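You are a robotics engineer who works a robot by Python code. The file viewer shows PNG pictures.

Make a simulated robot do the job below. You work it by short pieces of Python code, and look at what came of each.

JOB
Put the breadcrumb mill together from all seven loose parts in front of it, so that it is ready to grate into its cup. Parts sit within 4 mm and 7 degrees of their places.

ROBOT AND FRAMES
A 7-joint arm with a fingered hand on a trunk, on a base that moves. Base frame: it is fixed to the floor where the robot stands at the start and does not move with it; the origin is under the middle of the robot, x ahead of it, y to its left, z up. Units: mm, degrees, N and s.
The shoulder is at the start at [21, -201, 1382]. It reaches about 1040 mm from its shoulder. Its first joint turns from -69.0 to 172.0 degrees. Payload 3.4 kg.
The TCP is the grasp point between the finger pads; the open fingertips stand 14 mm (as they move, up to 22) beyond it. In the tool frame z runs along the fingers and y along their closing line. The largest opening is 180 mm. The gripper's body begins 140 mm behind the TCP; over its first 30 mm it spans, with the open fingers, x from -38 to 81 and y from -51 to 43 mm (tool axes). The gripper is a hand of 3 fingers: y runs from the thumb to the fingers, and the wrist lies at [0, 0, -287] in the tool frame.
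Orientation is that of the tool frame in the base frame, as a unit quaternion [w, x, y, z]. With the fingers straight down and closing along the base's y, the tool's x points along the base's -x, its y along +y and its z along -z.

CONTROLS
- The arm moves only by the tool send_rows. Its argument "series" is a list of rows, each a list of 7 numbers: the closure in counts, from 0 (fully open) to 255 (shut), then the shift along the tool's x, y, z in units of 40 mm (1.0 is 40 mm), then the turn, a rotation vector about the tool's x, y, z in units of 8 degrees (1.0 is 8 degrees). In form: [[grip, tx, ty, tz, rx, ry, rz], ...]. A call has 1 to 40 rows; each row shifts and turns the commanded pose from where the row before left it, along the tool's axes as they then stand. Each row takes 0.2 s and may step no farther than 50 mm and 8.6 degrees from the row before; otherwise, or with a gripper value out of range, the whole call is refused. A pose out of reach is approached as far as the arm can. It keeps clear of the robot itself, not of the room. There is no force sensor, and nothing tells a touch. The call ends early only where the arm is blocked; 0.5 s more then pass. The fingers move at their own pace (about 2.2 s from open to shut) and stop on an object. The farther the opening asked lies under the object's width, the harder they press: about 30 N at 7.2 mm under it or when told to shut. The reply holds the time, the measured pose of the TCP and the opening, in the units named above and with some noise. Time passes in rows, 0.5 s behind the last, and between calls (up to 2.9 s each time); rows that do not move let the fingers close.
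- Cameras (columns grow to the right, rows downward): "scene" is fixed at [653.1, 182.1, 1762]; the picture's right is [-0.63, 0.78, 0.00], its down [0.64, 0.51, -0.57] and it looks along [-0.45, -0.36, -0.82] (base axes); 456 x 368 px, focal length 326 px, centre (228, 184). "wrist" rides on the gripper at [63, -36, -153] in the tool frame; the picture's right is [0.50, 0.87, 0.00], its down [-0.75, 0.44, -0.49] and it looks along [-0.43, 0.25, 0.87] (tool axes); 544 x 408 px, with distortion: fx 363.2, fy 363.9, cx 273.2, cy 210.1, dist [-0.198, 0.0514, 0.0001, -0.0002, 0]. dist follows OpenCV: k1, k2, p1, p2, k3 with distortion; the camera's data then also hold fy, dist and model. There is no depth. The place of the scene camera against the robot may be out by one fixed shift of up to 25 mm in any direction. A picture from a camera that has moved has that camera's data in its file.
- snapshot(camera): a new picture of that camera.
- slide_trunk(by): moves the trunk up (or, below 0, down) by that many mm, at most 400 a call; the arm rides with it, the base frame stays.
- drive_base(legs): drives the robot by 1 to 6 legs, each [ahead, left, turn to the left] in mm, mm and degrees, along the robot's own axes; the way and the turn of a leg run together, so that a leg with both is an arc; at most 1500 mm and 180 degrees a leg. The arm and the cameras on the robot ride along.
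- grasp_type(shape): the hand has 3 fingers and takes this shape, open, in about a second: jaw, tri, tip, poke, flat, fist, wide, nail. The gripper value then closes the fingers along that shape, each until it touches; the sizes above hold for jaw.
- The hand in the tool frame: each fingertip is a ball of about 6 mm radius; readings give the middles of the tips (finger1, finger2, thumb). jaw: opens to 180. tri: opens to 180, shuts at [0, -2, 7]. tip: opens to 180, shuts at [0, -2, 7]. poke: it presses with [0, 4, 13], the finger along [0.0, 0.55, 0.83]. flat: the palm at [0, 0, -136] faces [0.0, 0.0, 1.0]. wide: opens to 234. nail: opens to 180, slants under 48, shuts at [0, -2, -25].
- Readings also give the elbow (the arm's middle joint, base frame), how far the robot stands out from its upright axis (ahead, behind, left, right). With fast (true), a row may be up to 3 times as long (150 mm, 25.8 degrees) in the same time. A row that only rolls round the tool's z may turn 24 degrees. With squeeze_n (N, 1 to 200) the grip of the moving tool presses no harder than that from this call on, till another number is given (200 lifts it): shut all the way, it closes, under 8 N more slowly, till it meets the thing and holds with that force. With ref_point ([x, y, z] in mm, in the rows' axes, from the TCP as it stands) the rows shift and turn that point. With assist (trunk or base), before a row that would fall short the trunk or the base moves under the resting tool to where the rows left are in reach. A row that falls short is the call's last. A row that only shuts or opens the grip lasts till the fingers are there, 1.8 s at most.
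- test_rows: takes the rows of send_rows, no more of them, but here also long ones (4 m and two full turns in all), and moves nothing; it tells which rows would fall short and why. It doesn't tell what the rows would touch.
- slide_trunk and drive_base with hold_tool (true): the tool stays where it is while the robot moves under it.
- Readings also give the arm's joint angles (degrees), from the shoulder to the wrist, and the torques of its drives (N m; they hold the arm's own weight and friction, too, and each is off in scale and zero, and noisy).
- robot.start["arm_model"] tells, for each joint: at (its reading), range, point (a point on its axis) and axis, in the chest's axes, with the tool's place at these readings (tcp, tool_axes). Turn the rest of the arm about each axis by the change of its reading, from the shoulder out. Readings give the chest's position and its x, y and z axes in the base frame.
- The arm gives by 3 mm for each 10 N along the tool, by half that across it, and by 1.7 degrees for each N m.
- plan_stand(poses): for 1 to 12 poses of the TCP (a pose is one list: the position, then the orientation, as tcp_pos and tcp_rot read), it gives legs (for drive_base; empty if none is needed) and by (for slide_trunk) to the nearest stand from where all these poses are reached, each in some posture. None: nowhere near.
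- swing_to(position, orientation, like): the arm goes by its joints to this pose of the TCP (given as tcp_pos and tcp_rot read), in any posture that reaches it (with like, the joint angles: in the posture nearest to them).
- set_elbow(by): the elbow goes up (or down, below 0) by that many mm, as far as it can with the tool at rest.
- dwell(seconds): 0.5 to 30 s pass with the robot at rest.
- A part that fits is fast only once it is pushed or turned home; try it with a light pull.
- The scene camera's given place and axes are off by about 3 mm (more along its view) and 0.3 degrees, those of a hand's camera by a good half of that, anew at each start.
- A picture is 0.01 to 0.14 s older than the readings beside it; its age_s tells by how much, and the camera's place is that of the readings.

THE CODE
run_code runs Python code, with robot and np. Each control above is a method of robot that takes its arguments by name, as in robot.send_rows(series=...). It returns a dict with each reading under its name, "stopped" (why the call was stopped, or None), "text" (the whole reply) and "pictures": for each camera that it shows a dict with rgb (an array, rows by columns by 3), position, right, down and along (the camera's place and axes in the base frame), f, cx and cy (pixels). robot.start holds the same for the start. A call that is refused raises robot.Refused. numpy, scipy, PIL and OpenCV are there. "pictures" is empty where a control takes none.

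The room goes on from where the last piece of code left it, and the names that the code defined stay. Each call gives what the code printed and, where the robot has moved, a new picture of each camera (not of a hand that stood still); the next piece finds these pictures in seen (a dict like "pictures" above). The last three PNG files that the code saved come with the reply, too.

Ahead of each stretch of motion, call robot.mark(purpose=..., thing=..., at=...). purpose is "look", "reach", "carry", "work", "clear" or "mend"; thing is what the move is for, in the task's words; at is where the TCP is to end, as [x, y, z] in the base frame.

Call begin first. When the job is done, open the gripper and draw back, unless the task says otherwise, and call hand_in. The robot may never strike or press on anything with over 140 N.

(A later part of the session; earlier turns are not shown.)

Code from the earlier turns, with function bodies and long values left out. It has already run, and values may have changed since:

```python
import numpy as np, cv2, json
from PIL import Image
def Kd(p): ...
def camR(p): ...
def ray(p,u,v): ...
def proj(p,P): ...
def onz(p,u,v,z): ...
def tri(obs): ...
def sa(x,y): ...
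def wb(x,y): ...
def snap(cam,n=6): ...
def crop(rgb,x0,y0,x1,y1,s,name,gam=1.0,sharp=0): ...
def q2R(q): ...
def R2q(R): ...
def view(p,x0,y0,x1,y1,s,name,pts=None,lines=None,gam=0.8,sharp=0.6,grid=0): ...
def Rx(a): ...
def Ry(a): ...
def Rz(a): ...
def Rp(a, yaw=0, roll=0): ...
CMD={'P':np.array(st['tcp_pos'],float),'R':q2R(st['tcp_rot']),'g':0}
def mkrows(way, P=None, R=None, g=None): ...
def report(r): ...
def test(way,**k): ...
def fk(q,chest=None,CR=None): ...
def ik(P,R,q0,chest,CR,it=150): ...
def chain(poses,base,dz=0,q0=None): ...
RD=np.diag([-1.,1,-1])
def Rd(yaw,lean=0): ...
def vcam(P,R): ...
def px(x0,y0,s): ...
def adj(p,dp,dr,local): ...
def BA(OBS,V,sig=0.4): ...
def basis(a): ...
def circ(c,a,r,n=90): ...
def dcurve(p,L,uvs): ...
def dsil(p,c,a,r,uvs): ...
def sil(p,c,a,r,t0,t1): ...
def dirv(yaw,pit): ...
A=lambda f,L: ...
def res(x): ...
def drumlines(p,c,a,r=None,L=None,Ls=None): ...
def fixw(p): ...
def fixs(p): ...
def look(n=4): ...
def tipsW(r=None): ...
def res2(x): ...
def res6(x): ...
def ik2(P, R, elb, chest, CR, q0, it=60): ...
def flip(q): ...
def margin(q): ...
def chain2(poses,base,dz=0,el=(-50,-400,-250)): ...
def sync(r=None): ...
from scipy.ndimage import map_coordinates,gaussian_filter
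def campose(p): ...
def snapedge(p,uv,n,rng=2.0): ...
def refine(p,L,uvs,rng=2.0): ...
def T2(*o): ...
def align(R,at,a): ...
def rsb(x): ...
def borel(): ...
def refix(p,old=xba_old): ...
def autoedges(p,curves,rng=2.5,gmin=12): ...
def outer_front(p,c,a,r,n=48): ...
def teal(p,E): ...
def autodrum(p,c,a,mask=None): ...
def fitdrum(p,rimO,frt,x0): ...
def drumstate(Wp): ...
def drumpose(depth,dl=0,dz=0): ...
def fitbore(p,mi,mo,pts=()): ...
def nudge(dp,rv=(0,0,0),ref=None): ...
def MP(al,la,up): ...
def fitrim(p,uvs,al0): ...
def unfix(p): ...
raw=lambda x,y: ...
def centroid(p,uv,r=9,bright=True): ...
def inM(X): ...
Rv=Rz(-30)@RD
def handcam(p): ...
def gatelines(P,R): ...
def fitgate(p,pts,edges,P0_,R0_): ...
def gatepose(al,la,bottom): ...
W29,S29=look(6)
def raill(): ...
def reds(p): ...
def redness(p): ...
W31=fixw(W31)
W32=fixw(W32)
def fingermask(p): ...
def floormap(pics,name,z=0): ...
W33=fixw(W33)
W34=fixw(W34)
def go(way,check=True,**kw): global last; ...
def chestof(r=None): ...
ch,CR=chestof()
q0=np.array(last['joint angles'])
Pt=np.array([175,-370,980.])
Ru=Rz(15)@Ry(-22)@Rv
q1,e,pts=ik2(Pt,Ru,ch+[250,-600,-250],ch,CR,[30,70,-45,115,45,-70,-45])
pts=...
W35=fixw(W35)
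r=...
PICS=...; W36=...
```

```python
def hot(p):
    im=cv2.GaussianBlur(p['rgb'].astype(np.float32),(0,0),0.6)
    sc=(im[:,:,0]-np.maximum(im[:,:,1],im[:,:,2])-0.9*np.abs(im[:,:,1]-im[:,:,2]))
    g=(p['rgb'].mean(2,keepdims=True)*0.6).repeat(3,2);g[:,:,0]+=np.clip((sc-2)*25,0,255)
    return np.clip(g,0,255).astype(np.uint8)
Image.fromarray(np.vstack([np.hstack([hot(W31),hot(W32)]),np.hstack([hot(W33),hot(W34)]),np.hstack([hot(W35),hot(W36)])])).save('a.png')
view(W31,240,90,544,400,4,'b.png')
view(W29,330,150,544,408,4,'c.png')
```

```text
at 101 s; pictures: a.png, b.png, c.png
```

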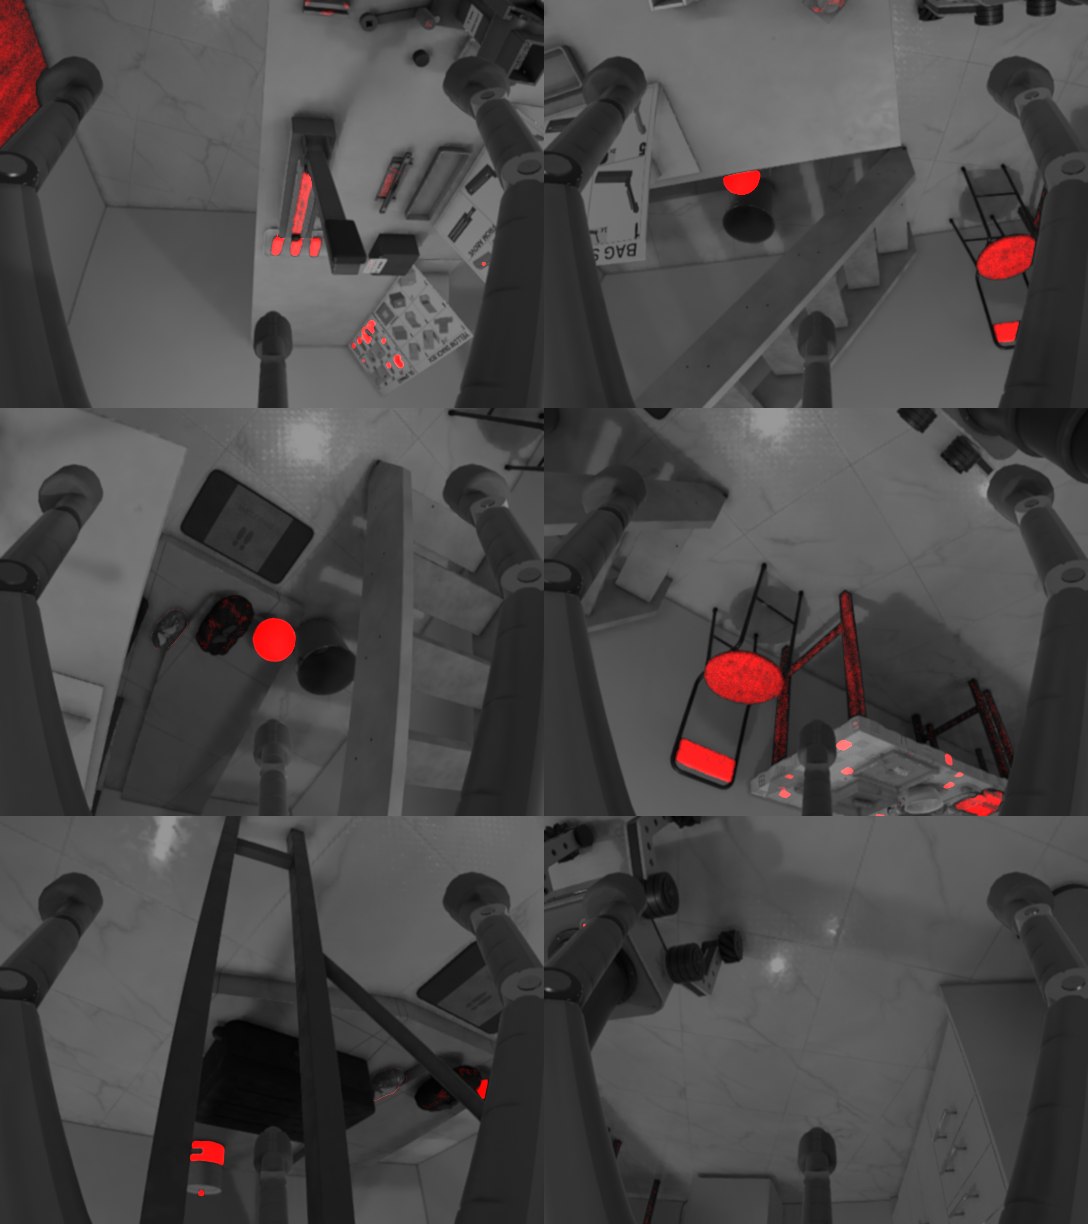

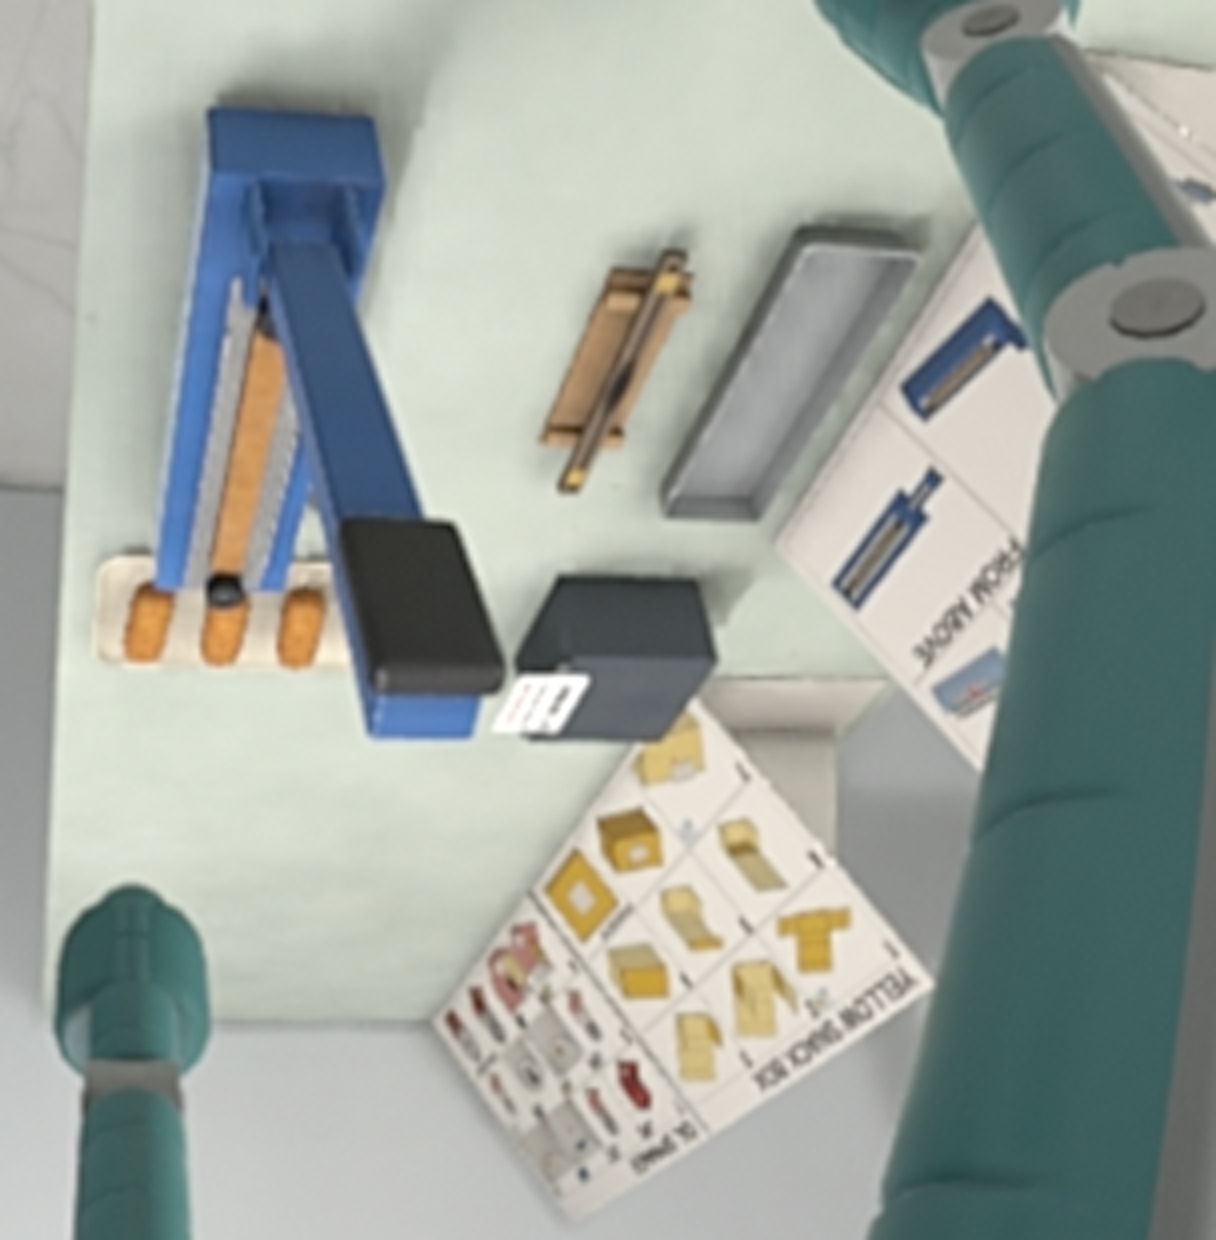

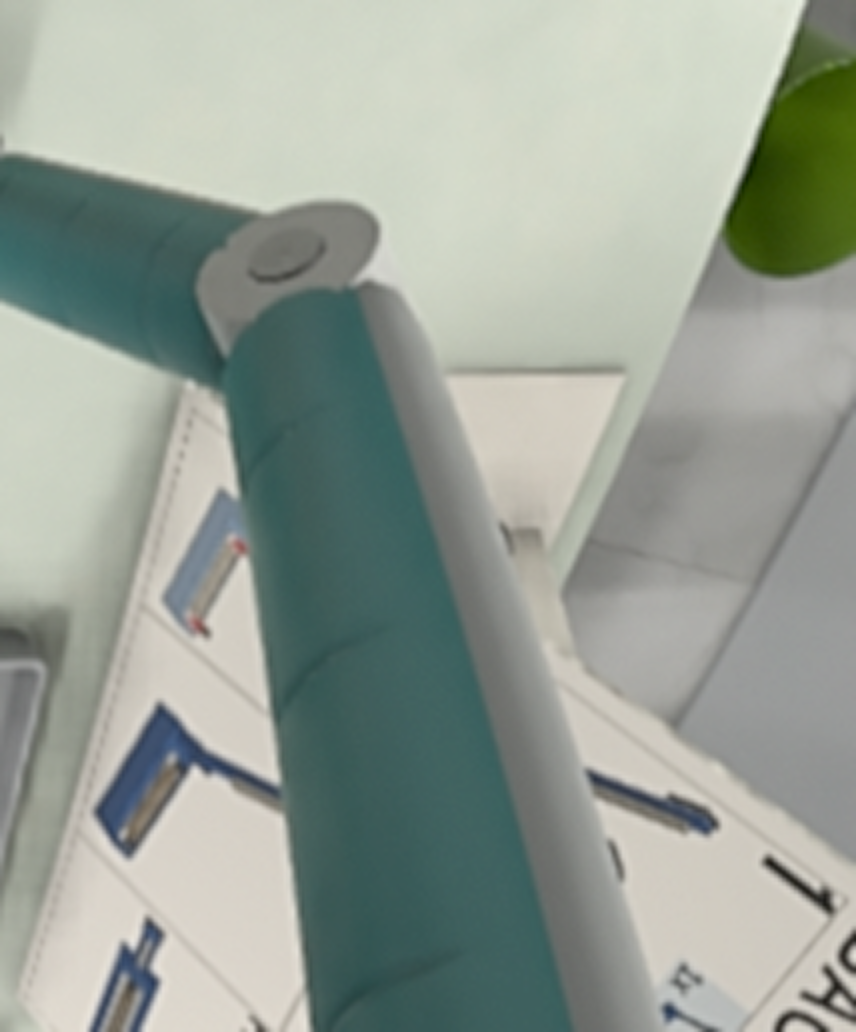

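```python
r=go([dict(P=[90,-340,760],R=Rz(90)@Ry(-22)@Rv,w=8.4),dict(P=[120,-300,720],R=Rz(25)@Ry(-38)@Rv,w=8.4)])
r=robot.slide_trunk(by=-380);last=r;sync();report(r);print(r['stands out'])
W37,_=snap('wrist',4);W37=fixw(W37)
print(reds(W37))
view(W37,0,0,544,408,2,'b.png',gam=0.6)
```

```text
t 105.6 stopped None | tcp [ 118.1 -300.5  719.7] err [-1.9 -0.5 -0.3] roterr [-0.   0.1 -0.1] w 179.9
 tips [[83.1, 47.5, 7.1], [-83.5, 47.8, 7.2], [0.4, -96.3, 7.1]] 
 q [-48.1, 58.5, -13.3, 98.2, -1.5, 0.9, -20.4] tau [-2.67, 11.0, 6.12, 3.46, -0.58, 0.35, 0.05] elbow [-279.5, -396.8, 1220.9] base [-163.6, 128.6, 0.2] chest [-168.1, 121.3, 1382.4]
t 110.9 stopped None | tcp [ 118.7 -299.5  340.6] err [0. 0. 0.] roterr [0. 0. 0.] w 179.9
 tips [[83.1, 47.5, 7.1], [-83.5, 47.8, 7.2], [0.4, -96.3, 7.1]] 
 q [-44.0, 48.5, -0.5, 98.6, -15.7, 8.9, -17.1] tau [-7.17, 6.15, 5.08, 3.28, -0.22, 0.46, 0.07] elbow [-258.4, -358.7, 856.1] base [-163.4, 128.6, 0.2] chest [-62.6, 122.6, 1003.6]
[435.0, 280.0, 270.0, 570.0]
[([111.0, 293.0], 36), ([442.0, 305.0], 243)]
at 111 s; pictures: scene, wrist, b.png
```

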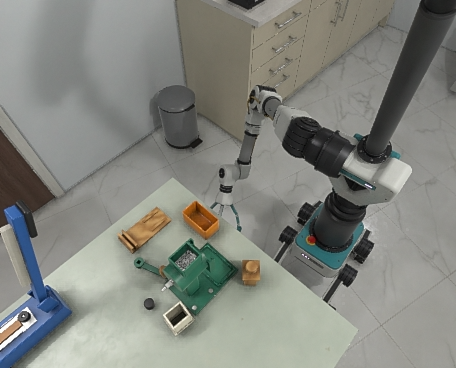

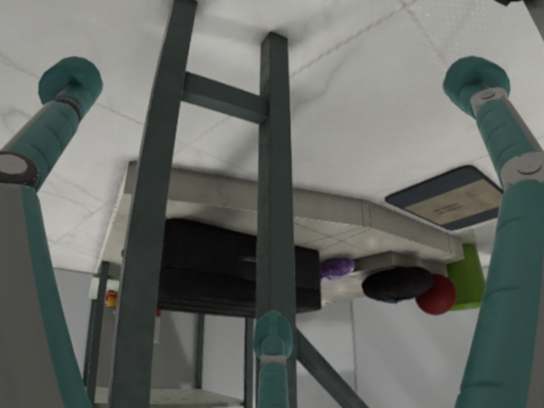

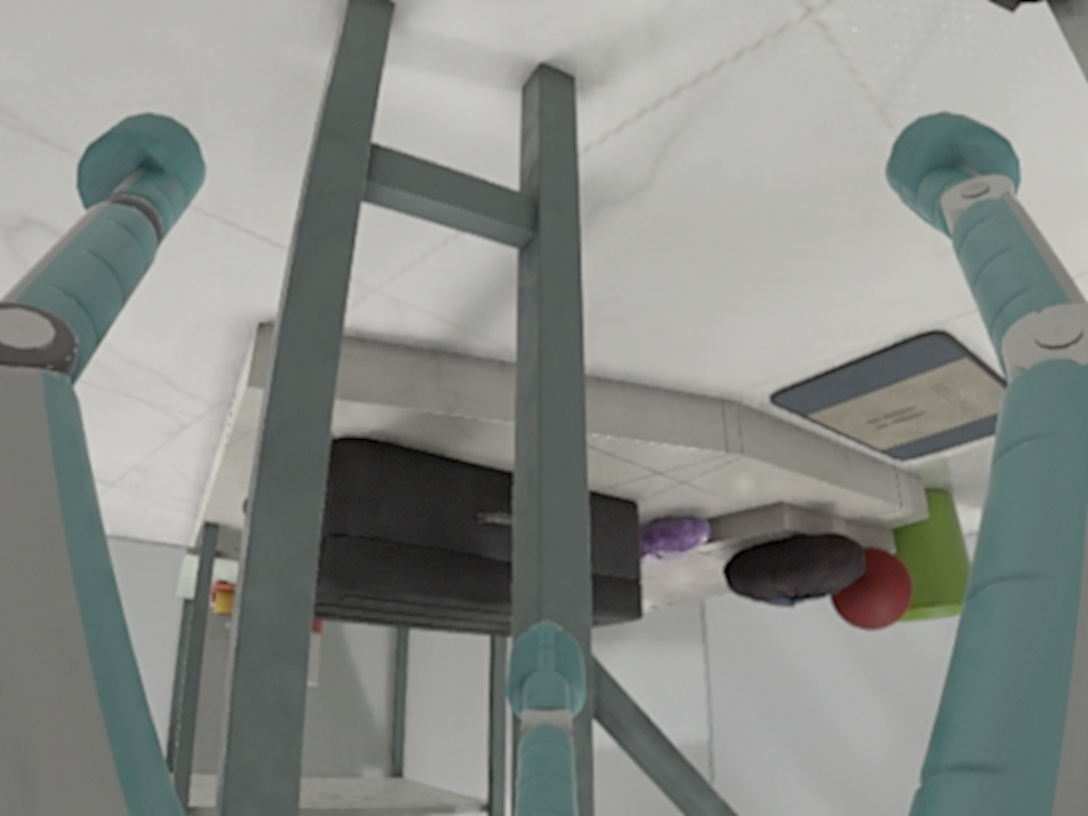

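```python
r=robot.drive_base(legs=[[-36,470,42]]);last=r;sync();report(r)
W38,_=snap('wrist',4);W38=fixw(W38)
print(reds(W38))
view(W38,0,0,544,408,2,'b.png',gam=0.6)
```

```text
t 113.9 stopped None | tcp [137.8 403.3 340.7] err [0. 0. 0.] roterr [0. 0. 0.] w 179.9
 tips [[83.1, 47.5, 7.1], [-83.5, 47.8, 7.2], [0.4, -96.3, 7.1]] 
 q [-43.7, 48.1, -0.5, 97.3, -15.4, 10.5, -17.4] tau [-8.67, 6.66, 5.12, 3.5, -0.37, 0.35, 0.13] elbow [-114.2, 113.5, 855.8] base [-357.7, 542.7, 40.9] chest [-277.3, 617.3, 1004.5]
[([61.0, 271.0], 5)]
at 114 s; pictures: scene, wrist, b.png
```

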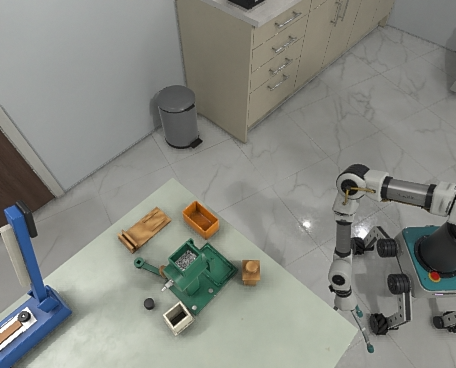

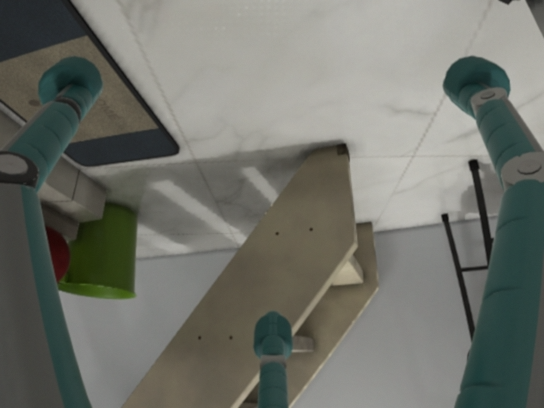

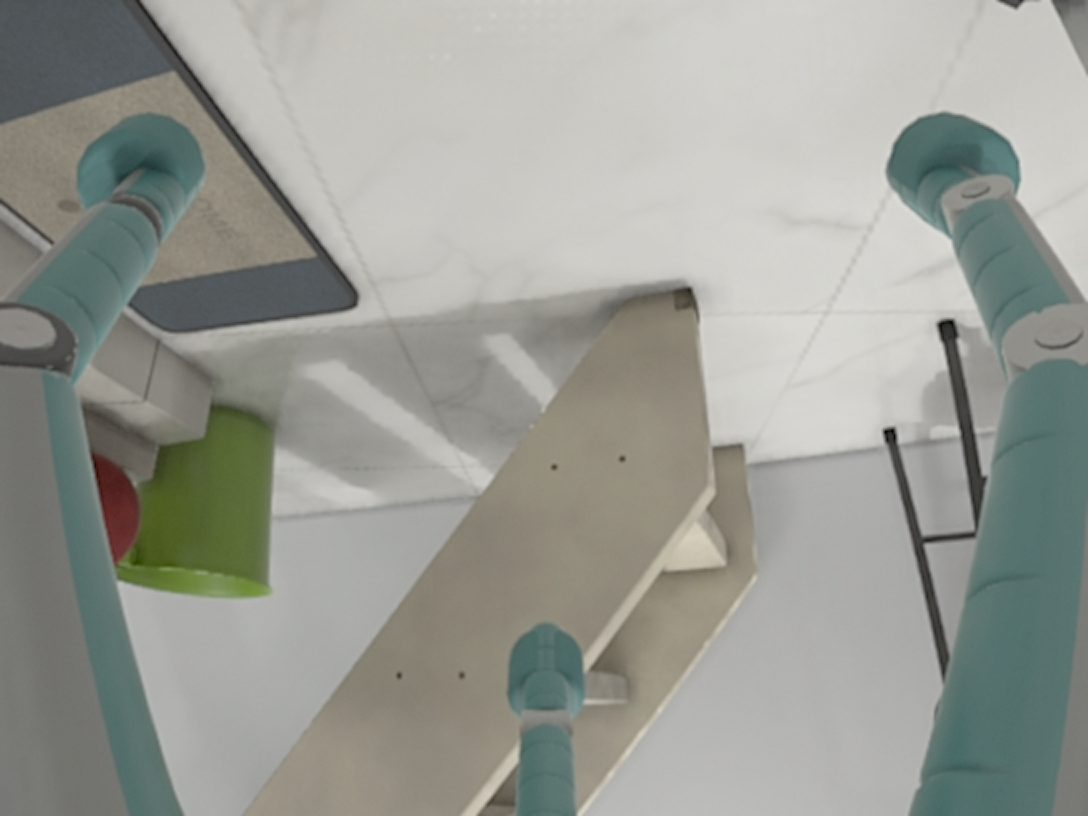

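```python
S38,_=snap('scene',12);S38=fixs(S38)
Image.fromarray(hot(S38)).resize((1368,1104),Image.BICUBIC).save('a.png')
view(S38,140,0,456,200,4,'b.png',gam=0.7)
```

```text
at 114 s; pictures: a.png, b.png
```

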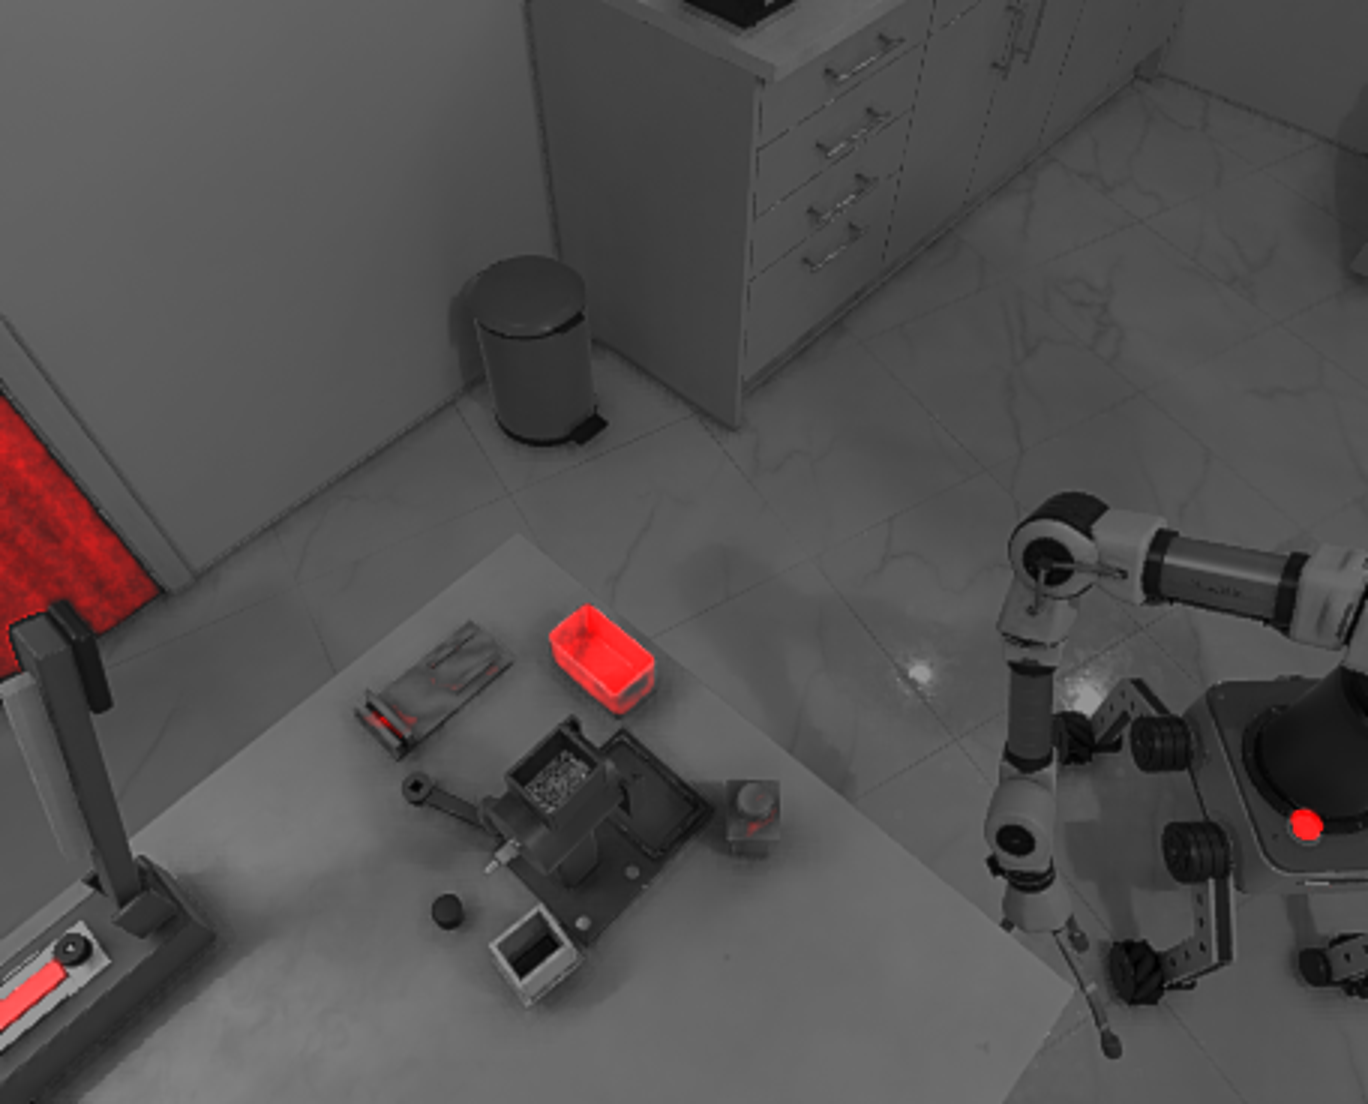

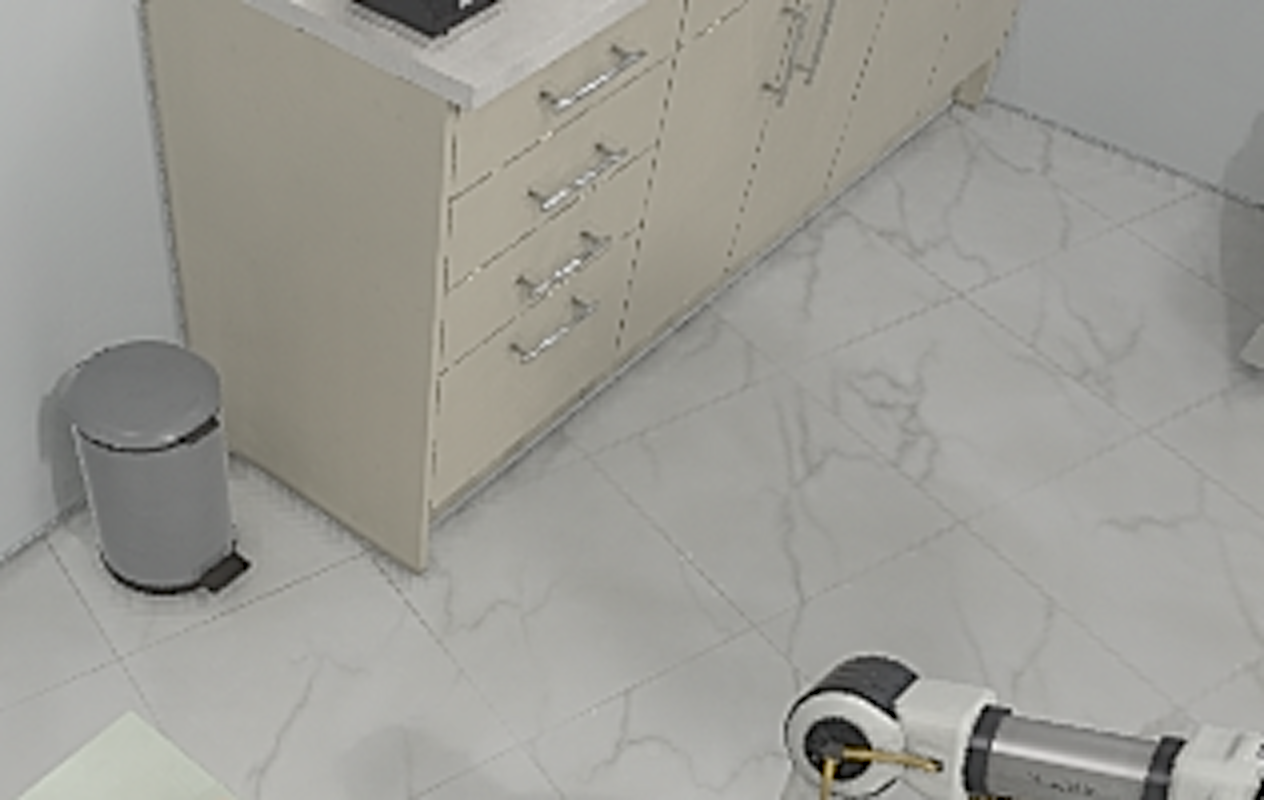

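```python
r=go([dict(P=[110,620,360],R=Rz(60)@Ry(-40)@Rv),dict(P=[20,860,370],R=Rz(52)@Ry(-36)@Rv)])
if r:
    W39,_=snap('wrist',4);W39=fixw(W39)
    print(reds(W39))
    view(W39,0,0,544,408,2,'b.png',gam=0.6)
```

```text
t 117.8 stopped None | tcp [ 18.8 860.9 367.3] err [-1.2  0.9 -2.7] roterr [ 0.1 -0.3 -0.1] w 179.9
 tips [[83.1, 47.5, 7.1], [-83.5, 47.8, 7.2], [0.4, -96.3, 7.1]] 
 q [3.5, 11.5, -44.8, 106.7, -27.7, -57.8, -17.4] tau [0.83, -1.51, 0.88, 8.49, -0.96, 0.46, 0.08] elbow [-166.8, 372.7, 624.2] base [-358.0, 543.0, 40.9] chest [-278.5, 619.8, 1004.2]
[]
at 118 s; pictures: scene, wrist, b.png
```

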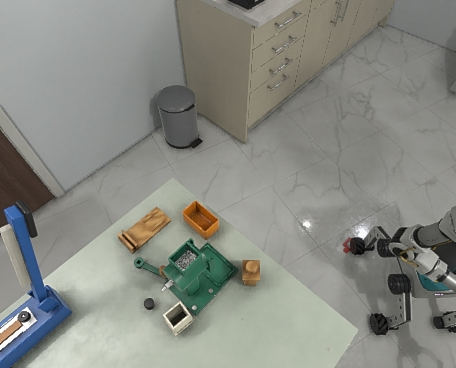

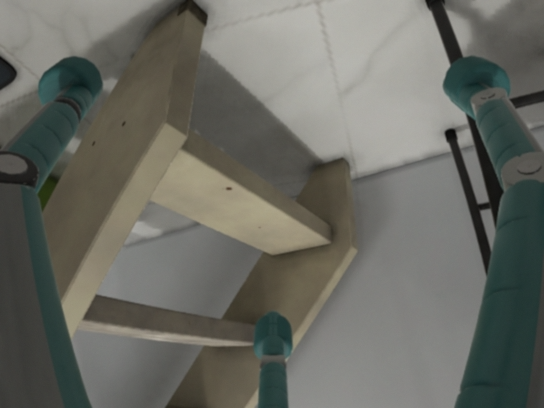

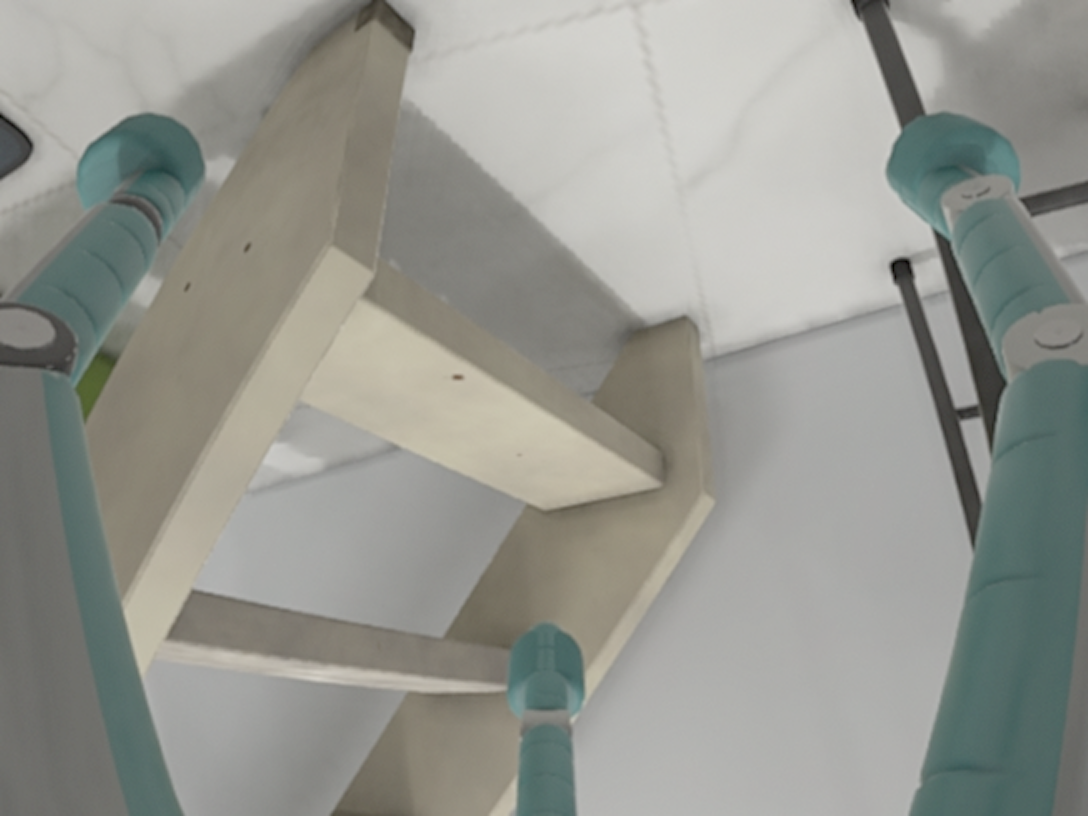

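```python
S39,_=snap('scene',12);S39=fixs(S39)
print(reds(S39))
view(S39,325,220,395,275,16,'a.png')
for c,n in reds(S39): print(onz(S39,*c,3))
```

```text
[([346.0, 247.0], 41)]
[-381.3  226.     3. ]
at 118 s; pictures: a.png
```

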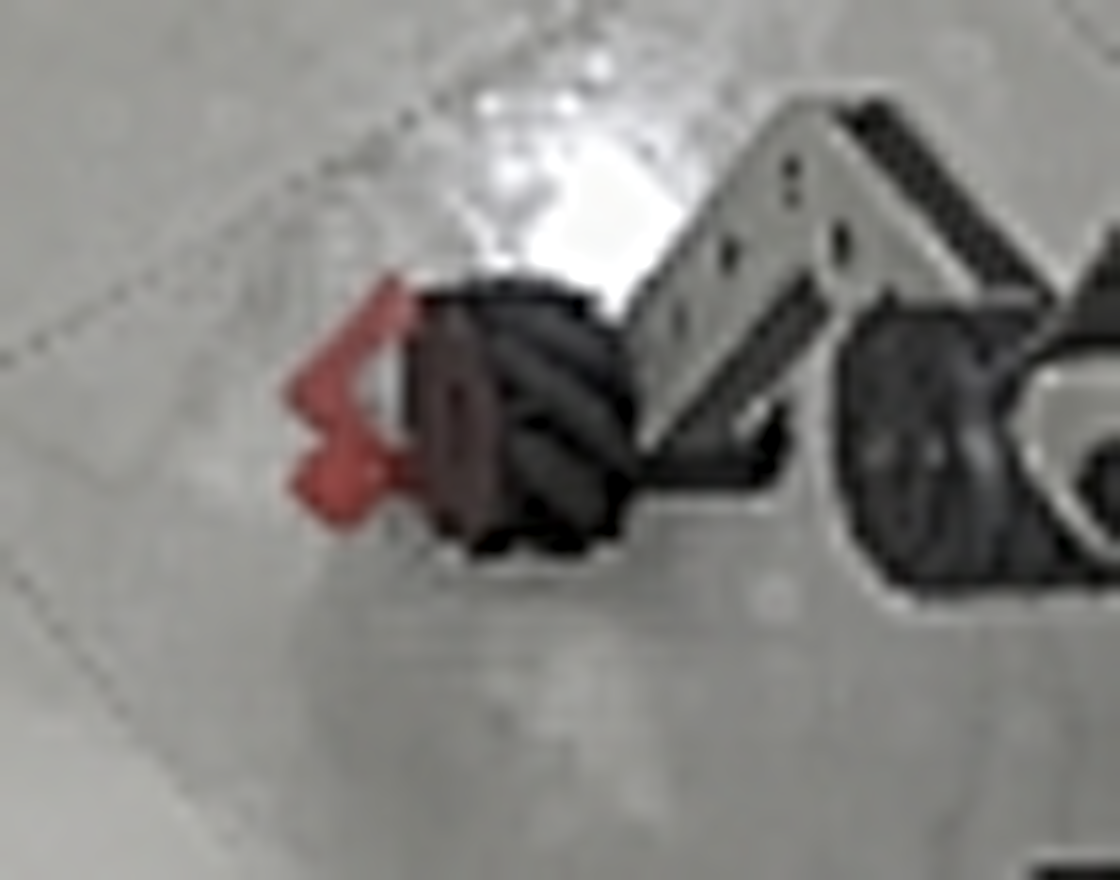

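```python
robot.mark(purpose="mend",thing="red gate",at=[-390,240,12])
r=robot.drive_base(legs=[[-40,95,0],[-318,85,-41]]);last=r;sync();report(r);print(r['text'][:300])
S40,_=snap('scene',12);S40=fixs(S40)
print(reds(S40))
view(S40,325,220,395,275,16,'a.png')
```

```text
t 121.0 stopped None | tcp [-274.8  547.2  365.3] err [0. 0. 0.] roterr [0. 0. 0.] w 179.9
 tips [[83.1, 47.5, 7.1], [-83.5, 47.8, 7.2], [0.4, -96.3, 7.1]] 
 q [4.3, 11.1, -44.9, 105.9, -27.0, -58.3, -17.7] tau [0.39, -1.93, 0.31, 9.14, -1.11, 0.34, 0.05] elbow [-733.7, 304.1, 623.1] base [-772.1, 556.8, -0.5] chest [-665.2, 554.5, 1003.9]
time: 121.0
tcp_pos: [-274.8, 547.2, 365.3]
tcp_rot: [0.289, 0.158, 0.938, 0.109]
width: 179.9
shape: jaw
fingertips: [[83.1, 47.5, 7.1], [-83.5, 47.8, 7.2], [0.4, -96.3, 7.1]]
joint angles: [4.3, 11.1, -44.9, 105.9, -27.0, -58.3, -17.7]
joint torques: [0.39, -1.93, 0.31, 9.14, -1.11, 0.34, 0.05]
el
[([452.0, 201.0], 25), ([349.0, 246.0], 80)]
at 121 s; pictures: scene, wrist, a.png
```

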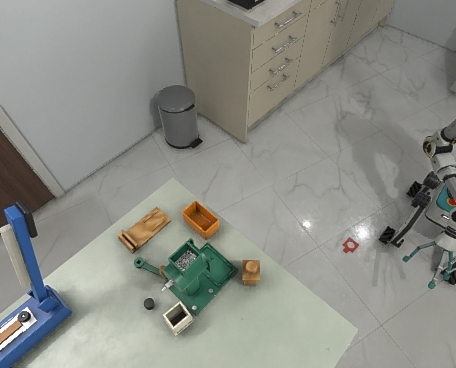

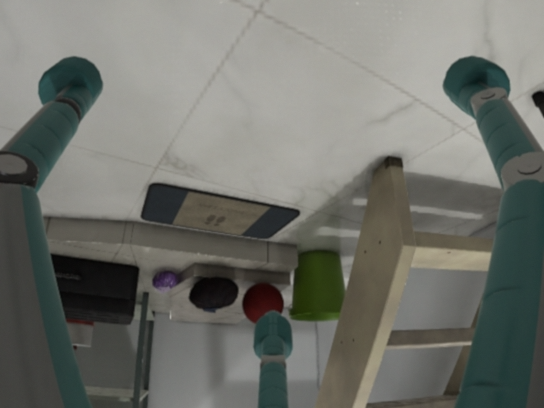

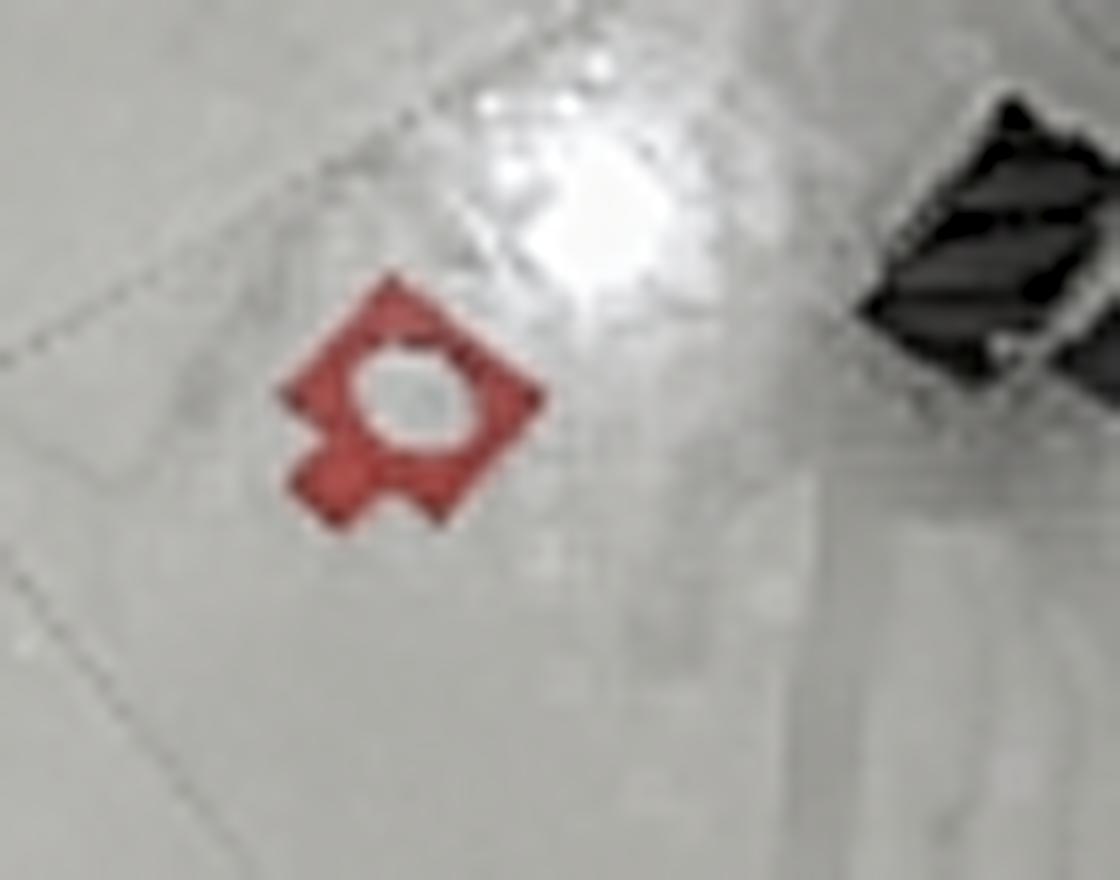

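```python
f40=px(325,220,16)
cs=np.array([onz(S40,*f40(*uv),3) for uv in[(392,272),(550,398),(440,527),(277,397)]]);print(cs)
Gc=cs.mean(0);u=(cs[2]+cs[3]-cs[0]-cs[1]);v=cs[1]+cs[2]-cs[0]-cs[3]
gyaw=(np.degrees(np.arctan2(u[1],u[0]))+np.degrees(np.arctan2(v[1],v[0]))-90)/2;print(Gc,gyaw,np.linalg.norm(u)/2,np.linalg.norm(v)/2)
print(last['trunk travel left (down, up)'])
Rf=Rz(gyaw+150)@RD;Pf=Gc+dirv(gyaw,0)*5.8;Pf[2]=12
for dz in(0,100):
    print(test([dict(P=Pf+[0,0,220+dz],R=Rf),dict(P=Pf+[0,0,dz-2])]))
print(robot.plan_stand(poses=[list(Pf)+R2q(Rf)])['text'])
```

```text
[[-452.5  209.     3. ]
 [-442.9  276.5    3. ]
 [-372.5  268.3    3. ]
 [-381.2  199.6    3. ]]
[-412.3  238.3    3. ] -7.384694645315946 71.39283582587872 68.73124790610811
[-111.0, 432.0]
every row is in reach
fingertips at the last pose, as now bent (base frame): [[-370.0, 151.0, 5.0], [-503.0, 252.0, 5.0], [-349.0, 315.0, 5.0]]
every row is in reach
fingertips at the last pose, as now bent (base frame): [[-371.0, 151.0, 105.0], [-503.0, 252.0, 105.0], [-349.0, 315.0, 105.0]]
legs: [[75.0, -75.0, 0.0]]
by: -100.0
at 121 s; pictures: scene, wrist
```

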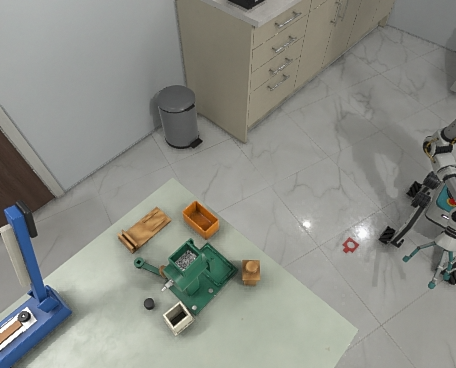

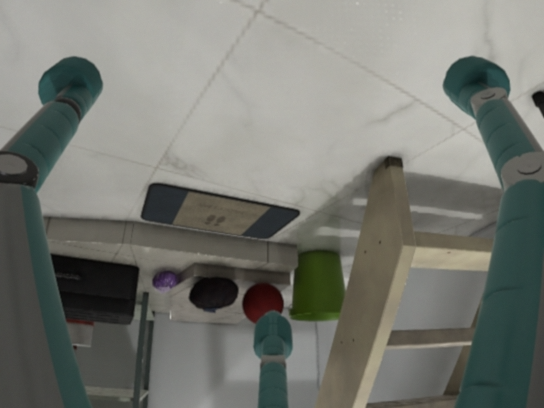

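```python
r=go([dict(P=Pf+[0,0,190],R=Rf,g=112,w=8.4)])
r=robot.slide_trunk(by=-100);last=r;report(r);sync()
W41,S41=look(4)
Rgt=Rz(gyaw)@np.array([[0,0,-1],[0,1,0],[1,0,0]]).T   # gate x (normal) down, z (tab) along gyaw
view(W41,130,0,420,290,4,'a.png',lines=gatelines(np.r_[Gc[:2],2.2],Rgt)[::2])
```

```text
t 126.2 stopped None | tcp [-407.   239.5  204.1] err [-0.5  1.9  2.1] roterr [-0.1 -0.1 -0.4] w 100.9
 tips [[49.0, 27.8, 7.7], [-48.9, 28.1, 8.4], [0.8, -57.1, 6.7]] 
 q [53.9, 55.1, -110.2, 96.1, 26.6, -39.5, -152.0] tau [7.82, 10.26, 4.62, 3.94, -0.7, -0.07, 0.19] elbow [-523.9, 55.3, 788.1] base [-771.7, 556.9, -0.5] chest [-663.2, 550.5, 1004.2]
t 128.2 stopped None | tcp [-406.9  240.3  105.1] err [ -0.4   2.7 -96.9] roterr [-0.1 -0.1 -0.4] w 100.9
 tips [[49.0, 27.8, 7.7], [-48.9, 28.1, 8.4], [0.8, -57.1, 6.7]] 
 q [55.9, 58.4, -103.7, 100.0, 18.0, -41.3, -149.1] tau [4.93, 10.97, 3.98, 3.77, -0.72, 0.15, 0.11] elbow [-513.1, 41.9, 686.6] base [-771.6, 556.9, -0.5] chest [-606.0, 551.5, 906.3]
at 128 s; pictures: scene, wrist, a.png
```

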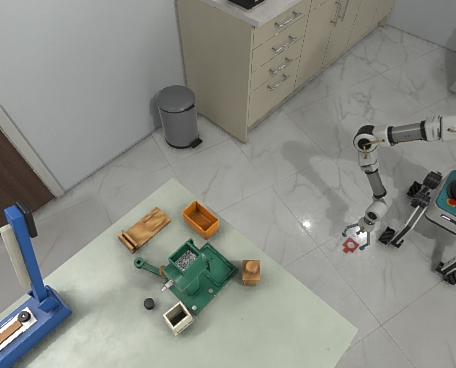

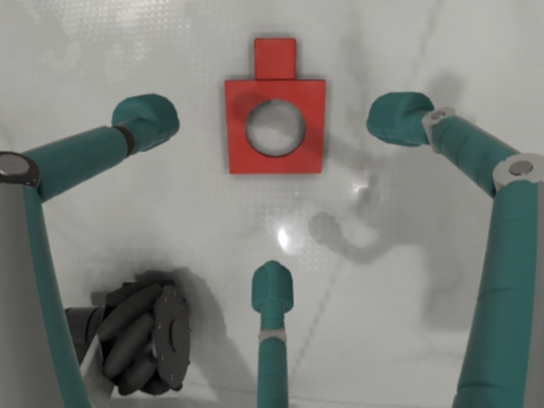

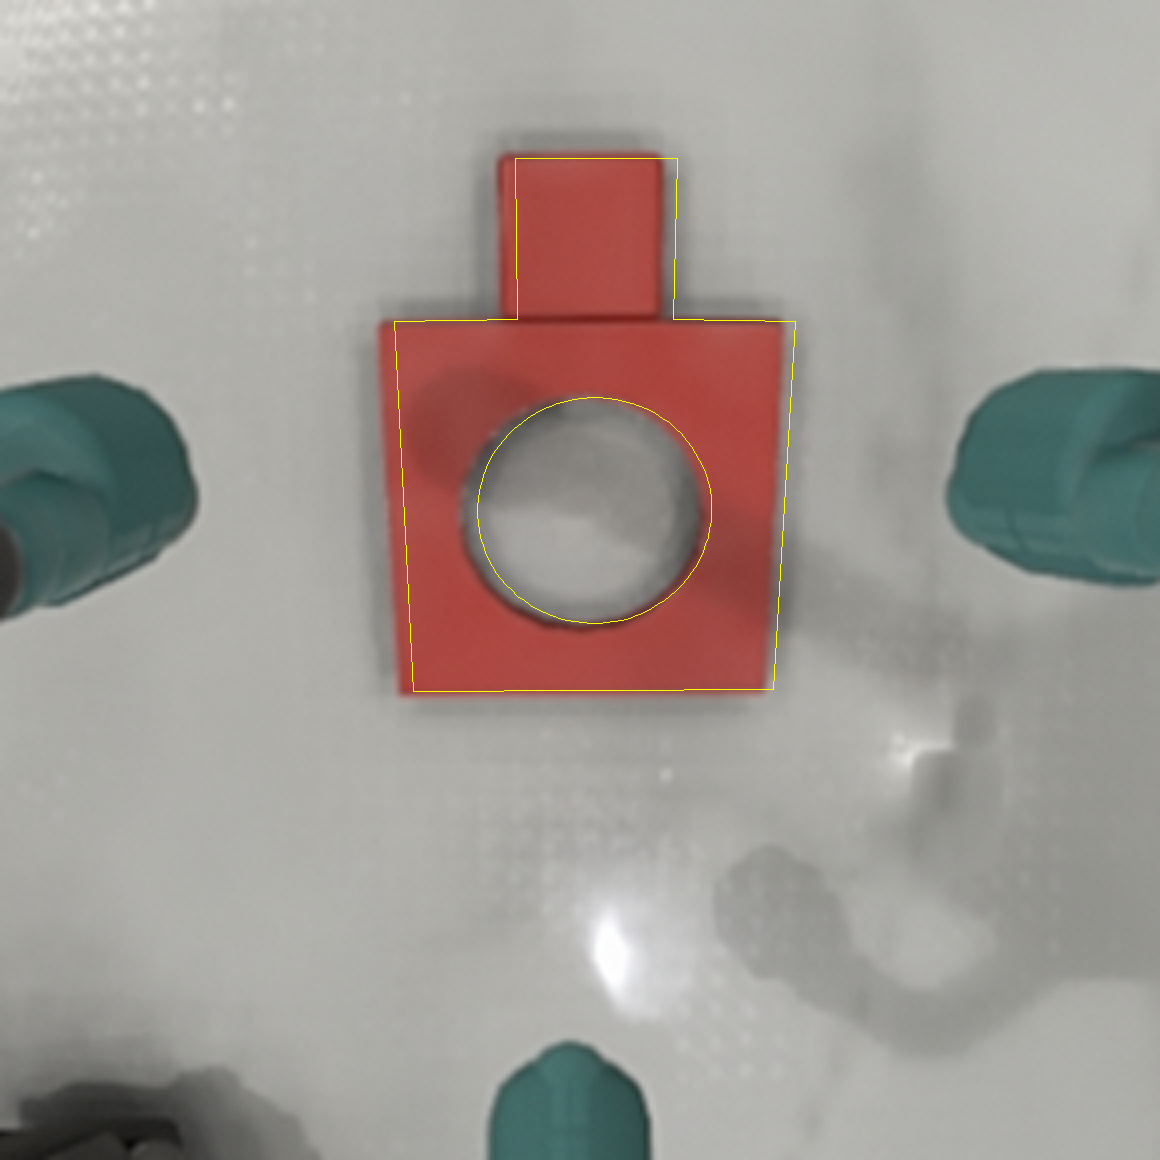

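```python
def gatecorners(p,guess):
    # refine straight edges of the red plate -> corner pixels
    im=p['rgb'].astype(float);red=im[:,:,0]-im[:,:,1]
    hi=np.percentile(red[red>40],50);lo=0;out=[];lines=[]
    n=len(guess)
    for i in range(n):
        a,b=np.array(guess[i]),np.array(guess[(i+1)%n]);d=(b-a)/np.linalg.norm(b-a);nr=np.array([-d[1],d[0]]);P=[]
        for t in (np.r_[np.linspace(0.06,0.24,5),np.linspace(0.76,0.94,5)] if i==2 else np.linspace(0.1,0.9,12)):
            c=a+(b-a)*t;s=np.arange(-4,4.01,0.1);v=map_coordinates(red,[c[1]+s*nr[1],c[0]+s*nr[0]],order=1);g=np.abs(np.gradient(v))**2
            P.append(c+nr*(g*s).sum()/g.sum())
        P=np.array(P);m=P.mean(0);lines.append((m,np.linalg.svd(P-m)[2][0]))
    for i in range(n):
        (m1,d1),(m2,d2)=lines[i-1],lines[i];t=np.linalg.solve(np.c_[d1,-d2],m2-m1);out.append(m1+t[0]*d1)
    return np.array(out)
f41=px(130,0,4)
uv=gatecorners(W41,A(f41,[(400,695),(768,693),(783,321),(380,322)]));print(uv)
P41,R41=campose(W41)
H=handcam(W41);Hw=dict(H);Hw['position']=P41+R41@H['position'];Hw['right'],Hw['down'],Hw['along']=(R41@camR(H)).T
cs=np.array([onz(Hw,*u,4.4) for u in uv]);print(cs,[np.linalg.norm(cs[i]-cs[i-1]).round(1) for i in range(4)])
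Gc=cs.mean(0);u=(cs[2]+cs[3]-cs[0]-cs[1]);gyaw=np.degrees(np.arctan2(u[1],u[0]));print(Gc,gyaw,P41)
Rf=Rz(gyaw+150)@RD;Pf=Gc+dirv(gyaw,0)*5.0
r=go([dict(P=np.r_[Pf[:2],45],R=Rf,v=25,g=116),dict(P=np.r_[Pf[:2],22],v=10)])
W42,S42=look(4)
view(W42,110,30,430,320,4,'a.png')
```

```text
[[229.2 173.6]
 [320.8 172.9]
 [325.7  80. ]
 [223.6  79.9]]
[[-442.8  278.7    4.4]
 [-451.5  209.4    4.4]
 [-382.3  200.8    4.4]
 [-373.2  270.     4.4]] [np.float64(70.1), np.float64(69.8), np.float64(69.7), np.float64(69.7)]
[-412.5  239.7    4.4] -7.12255323880556 [-408.2  241.9  105.1]
t 130.0 stopped None | tcp [-407.2  238.3   22.5] err [ 0.3 -0.8  0.5] roterr [ 0.   0.1 -0.1] w 97.9
 tips [[48.1, 27.9, 8.0], [-48.0, 27.5, 7.0], [0.1, -55.3, 6.6]] 
 q [52.4, 48.0, -103.7, 80.8, 18.6, -32.1, -149.8] tau [5.32, 9.92, 3.57, 3.08, -0.62, 0.16, 0.15] elbow [-506.0, 89.2, 629.2] base [-771.7, 556.9, -0.5] chest [-606.1, 551.7, 906.2]
at 130 s; pictures: scene, wrist, a.png
```

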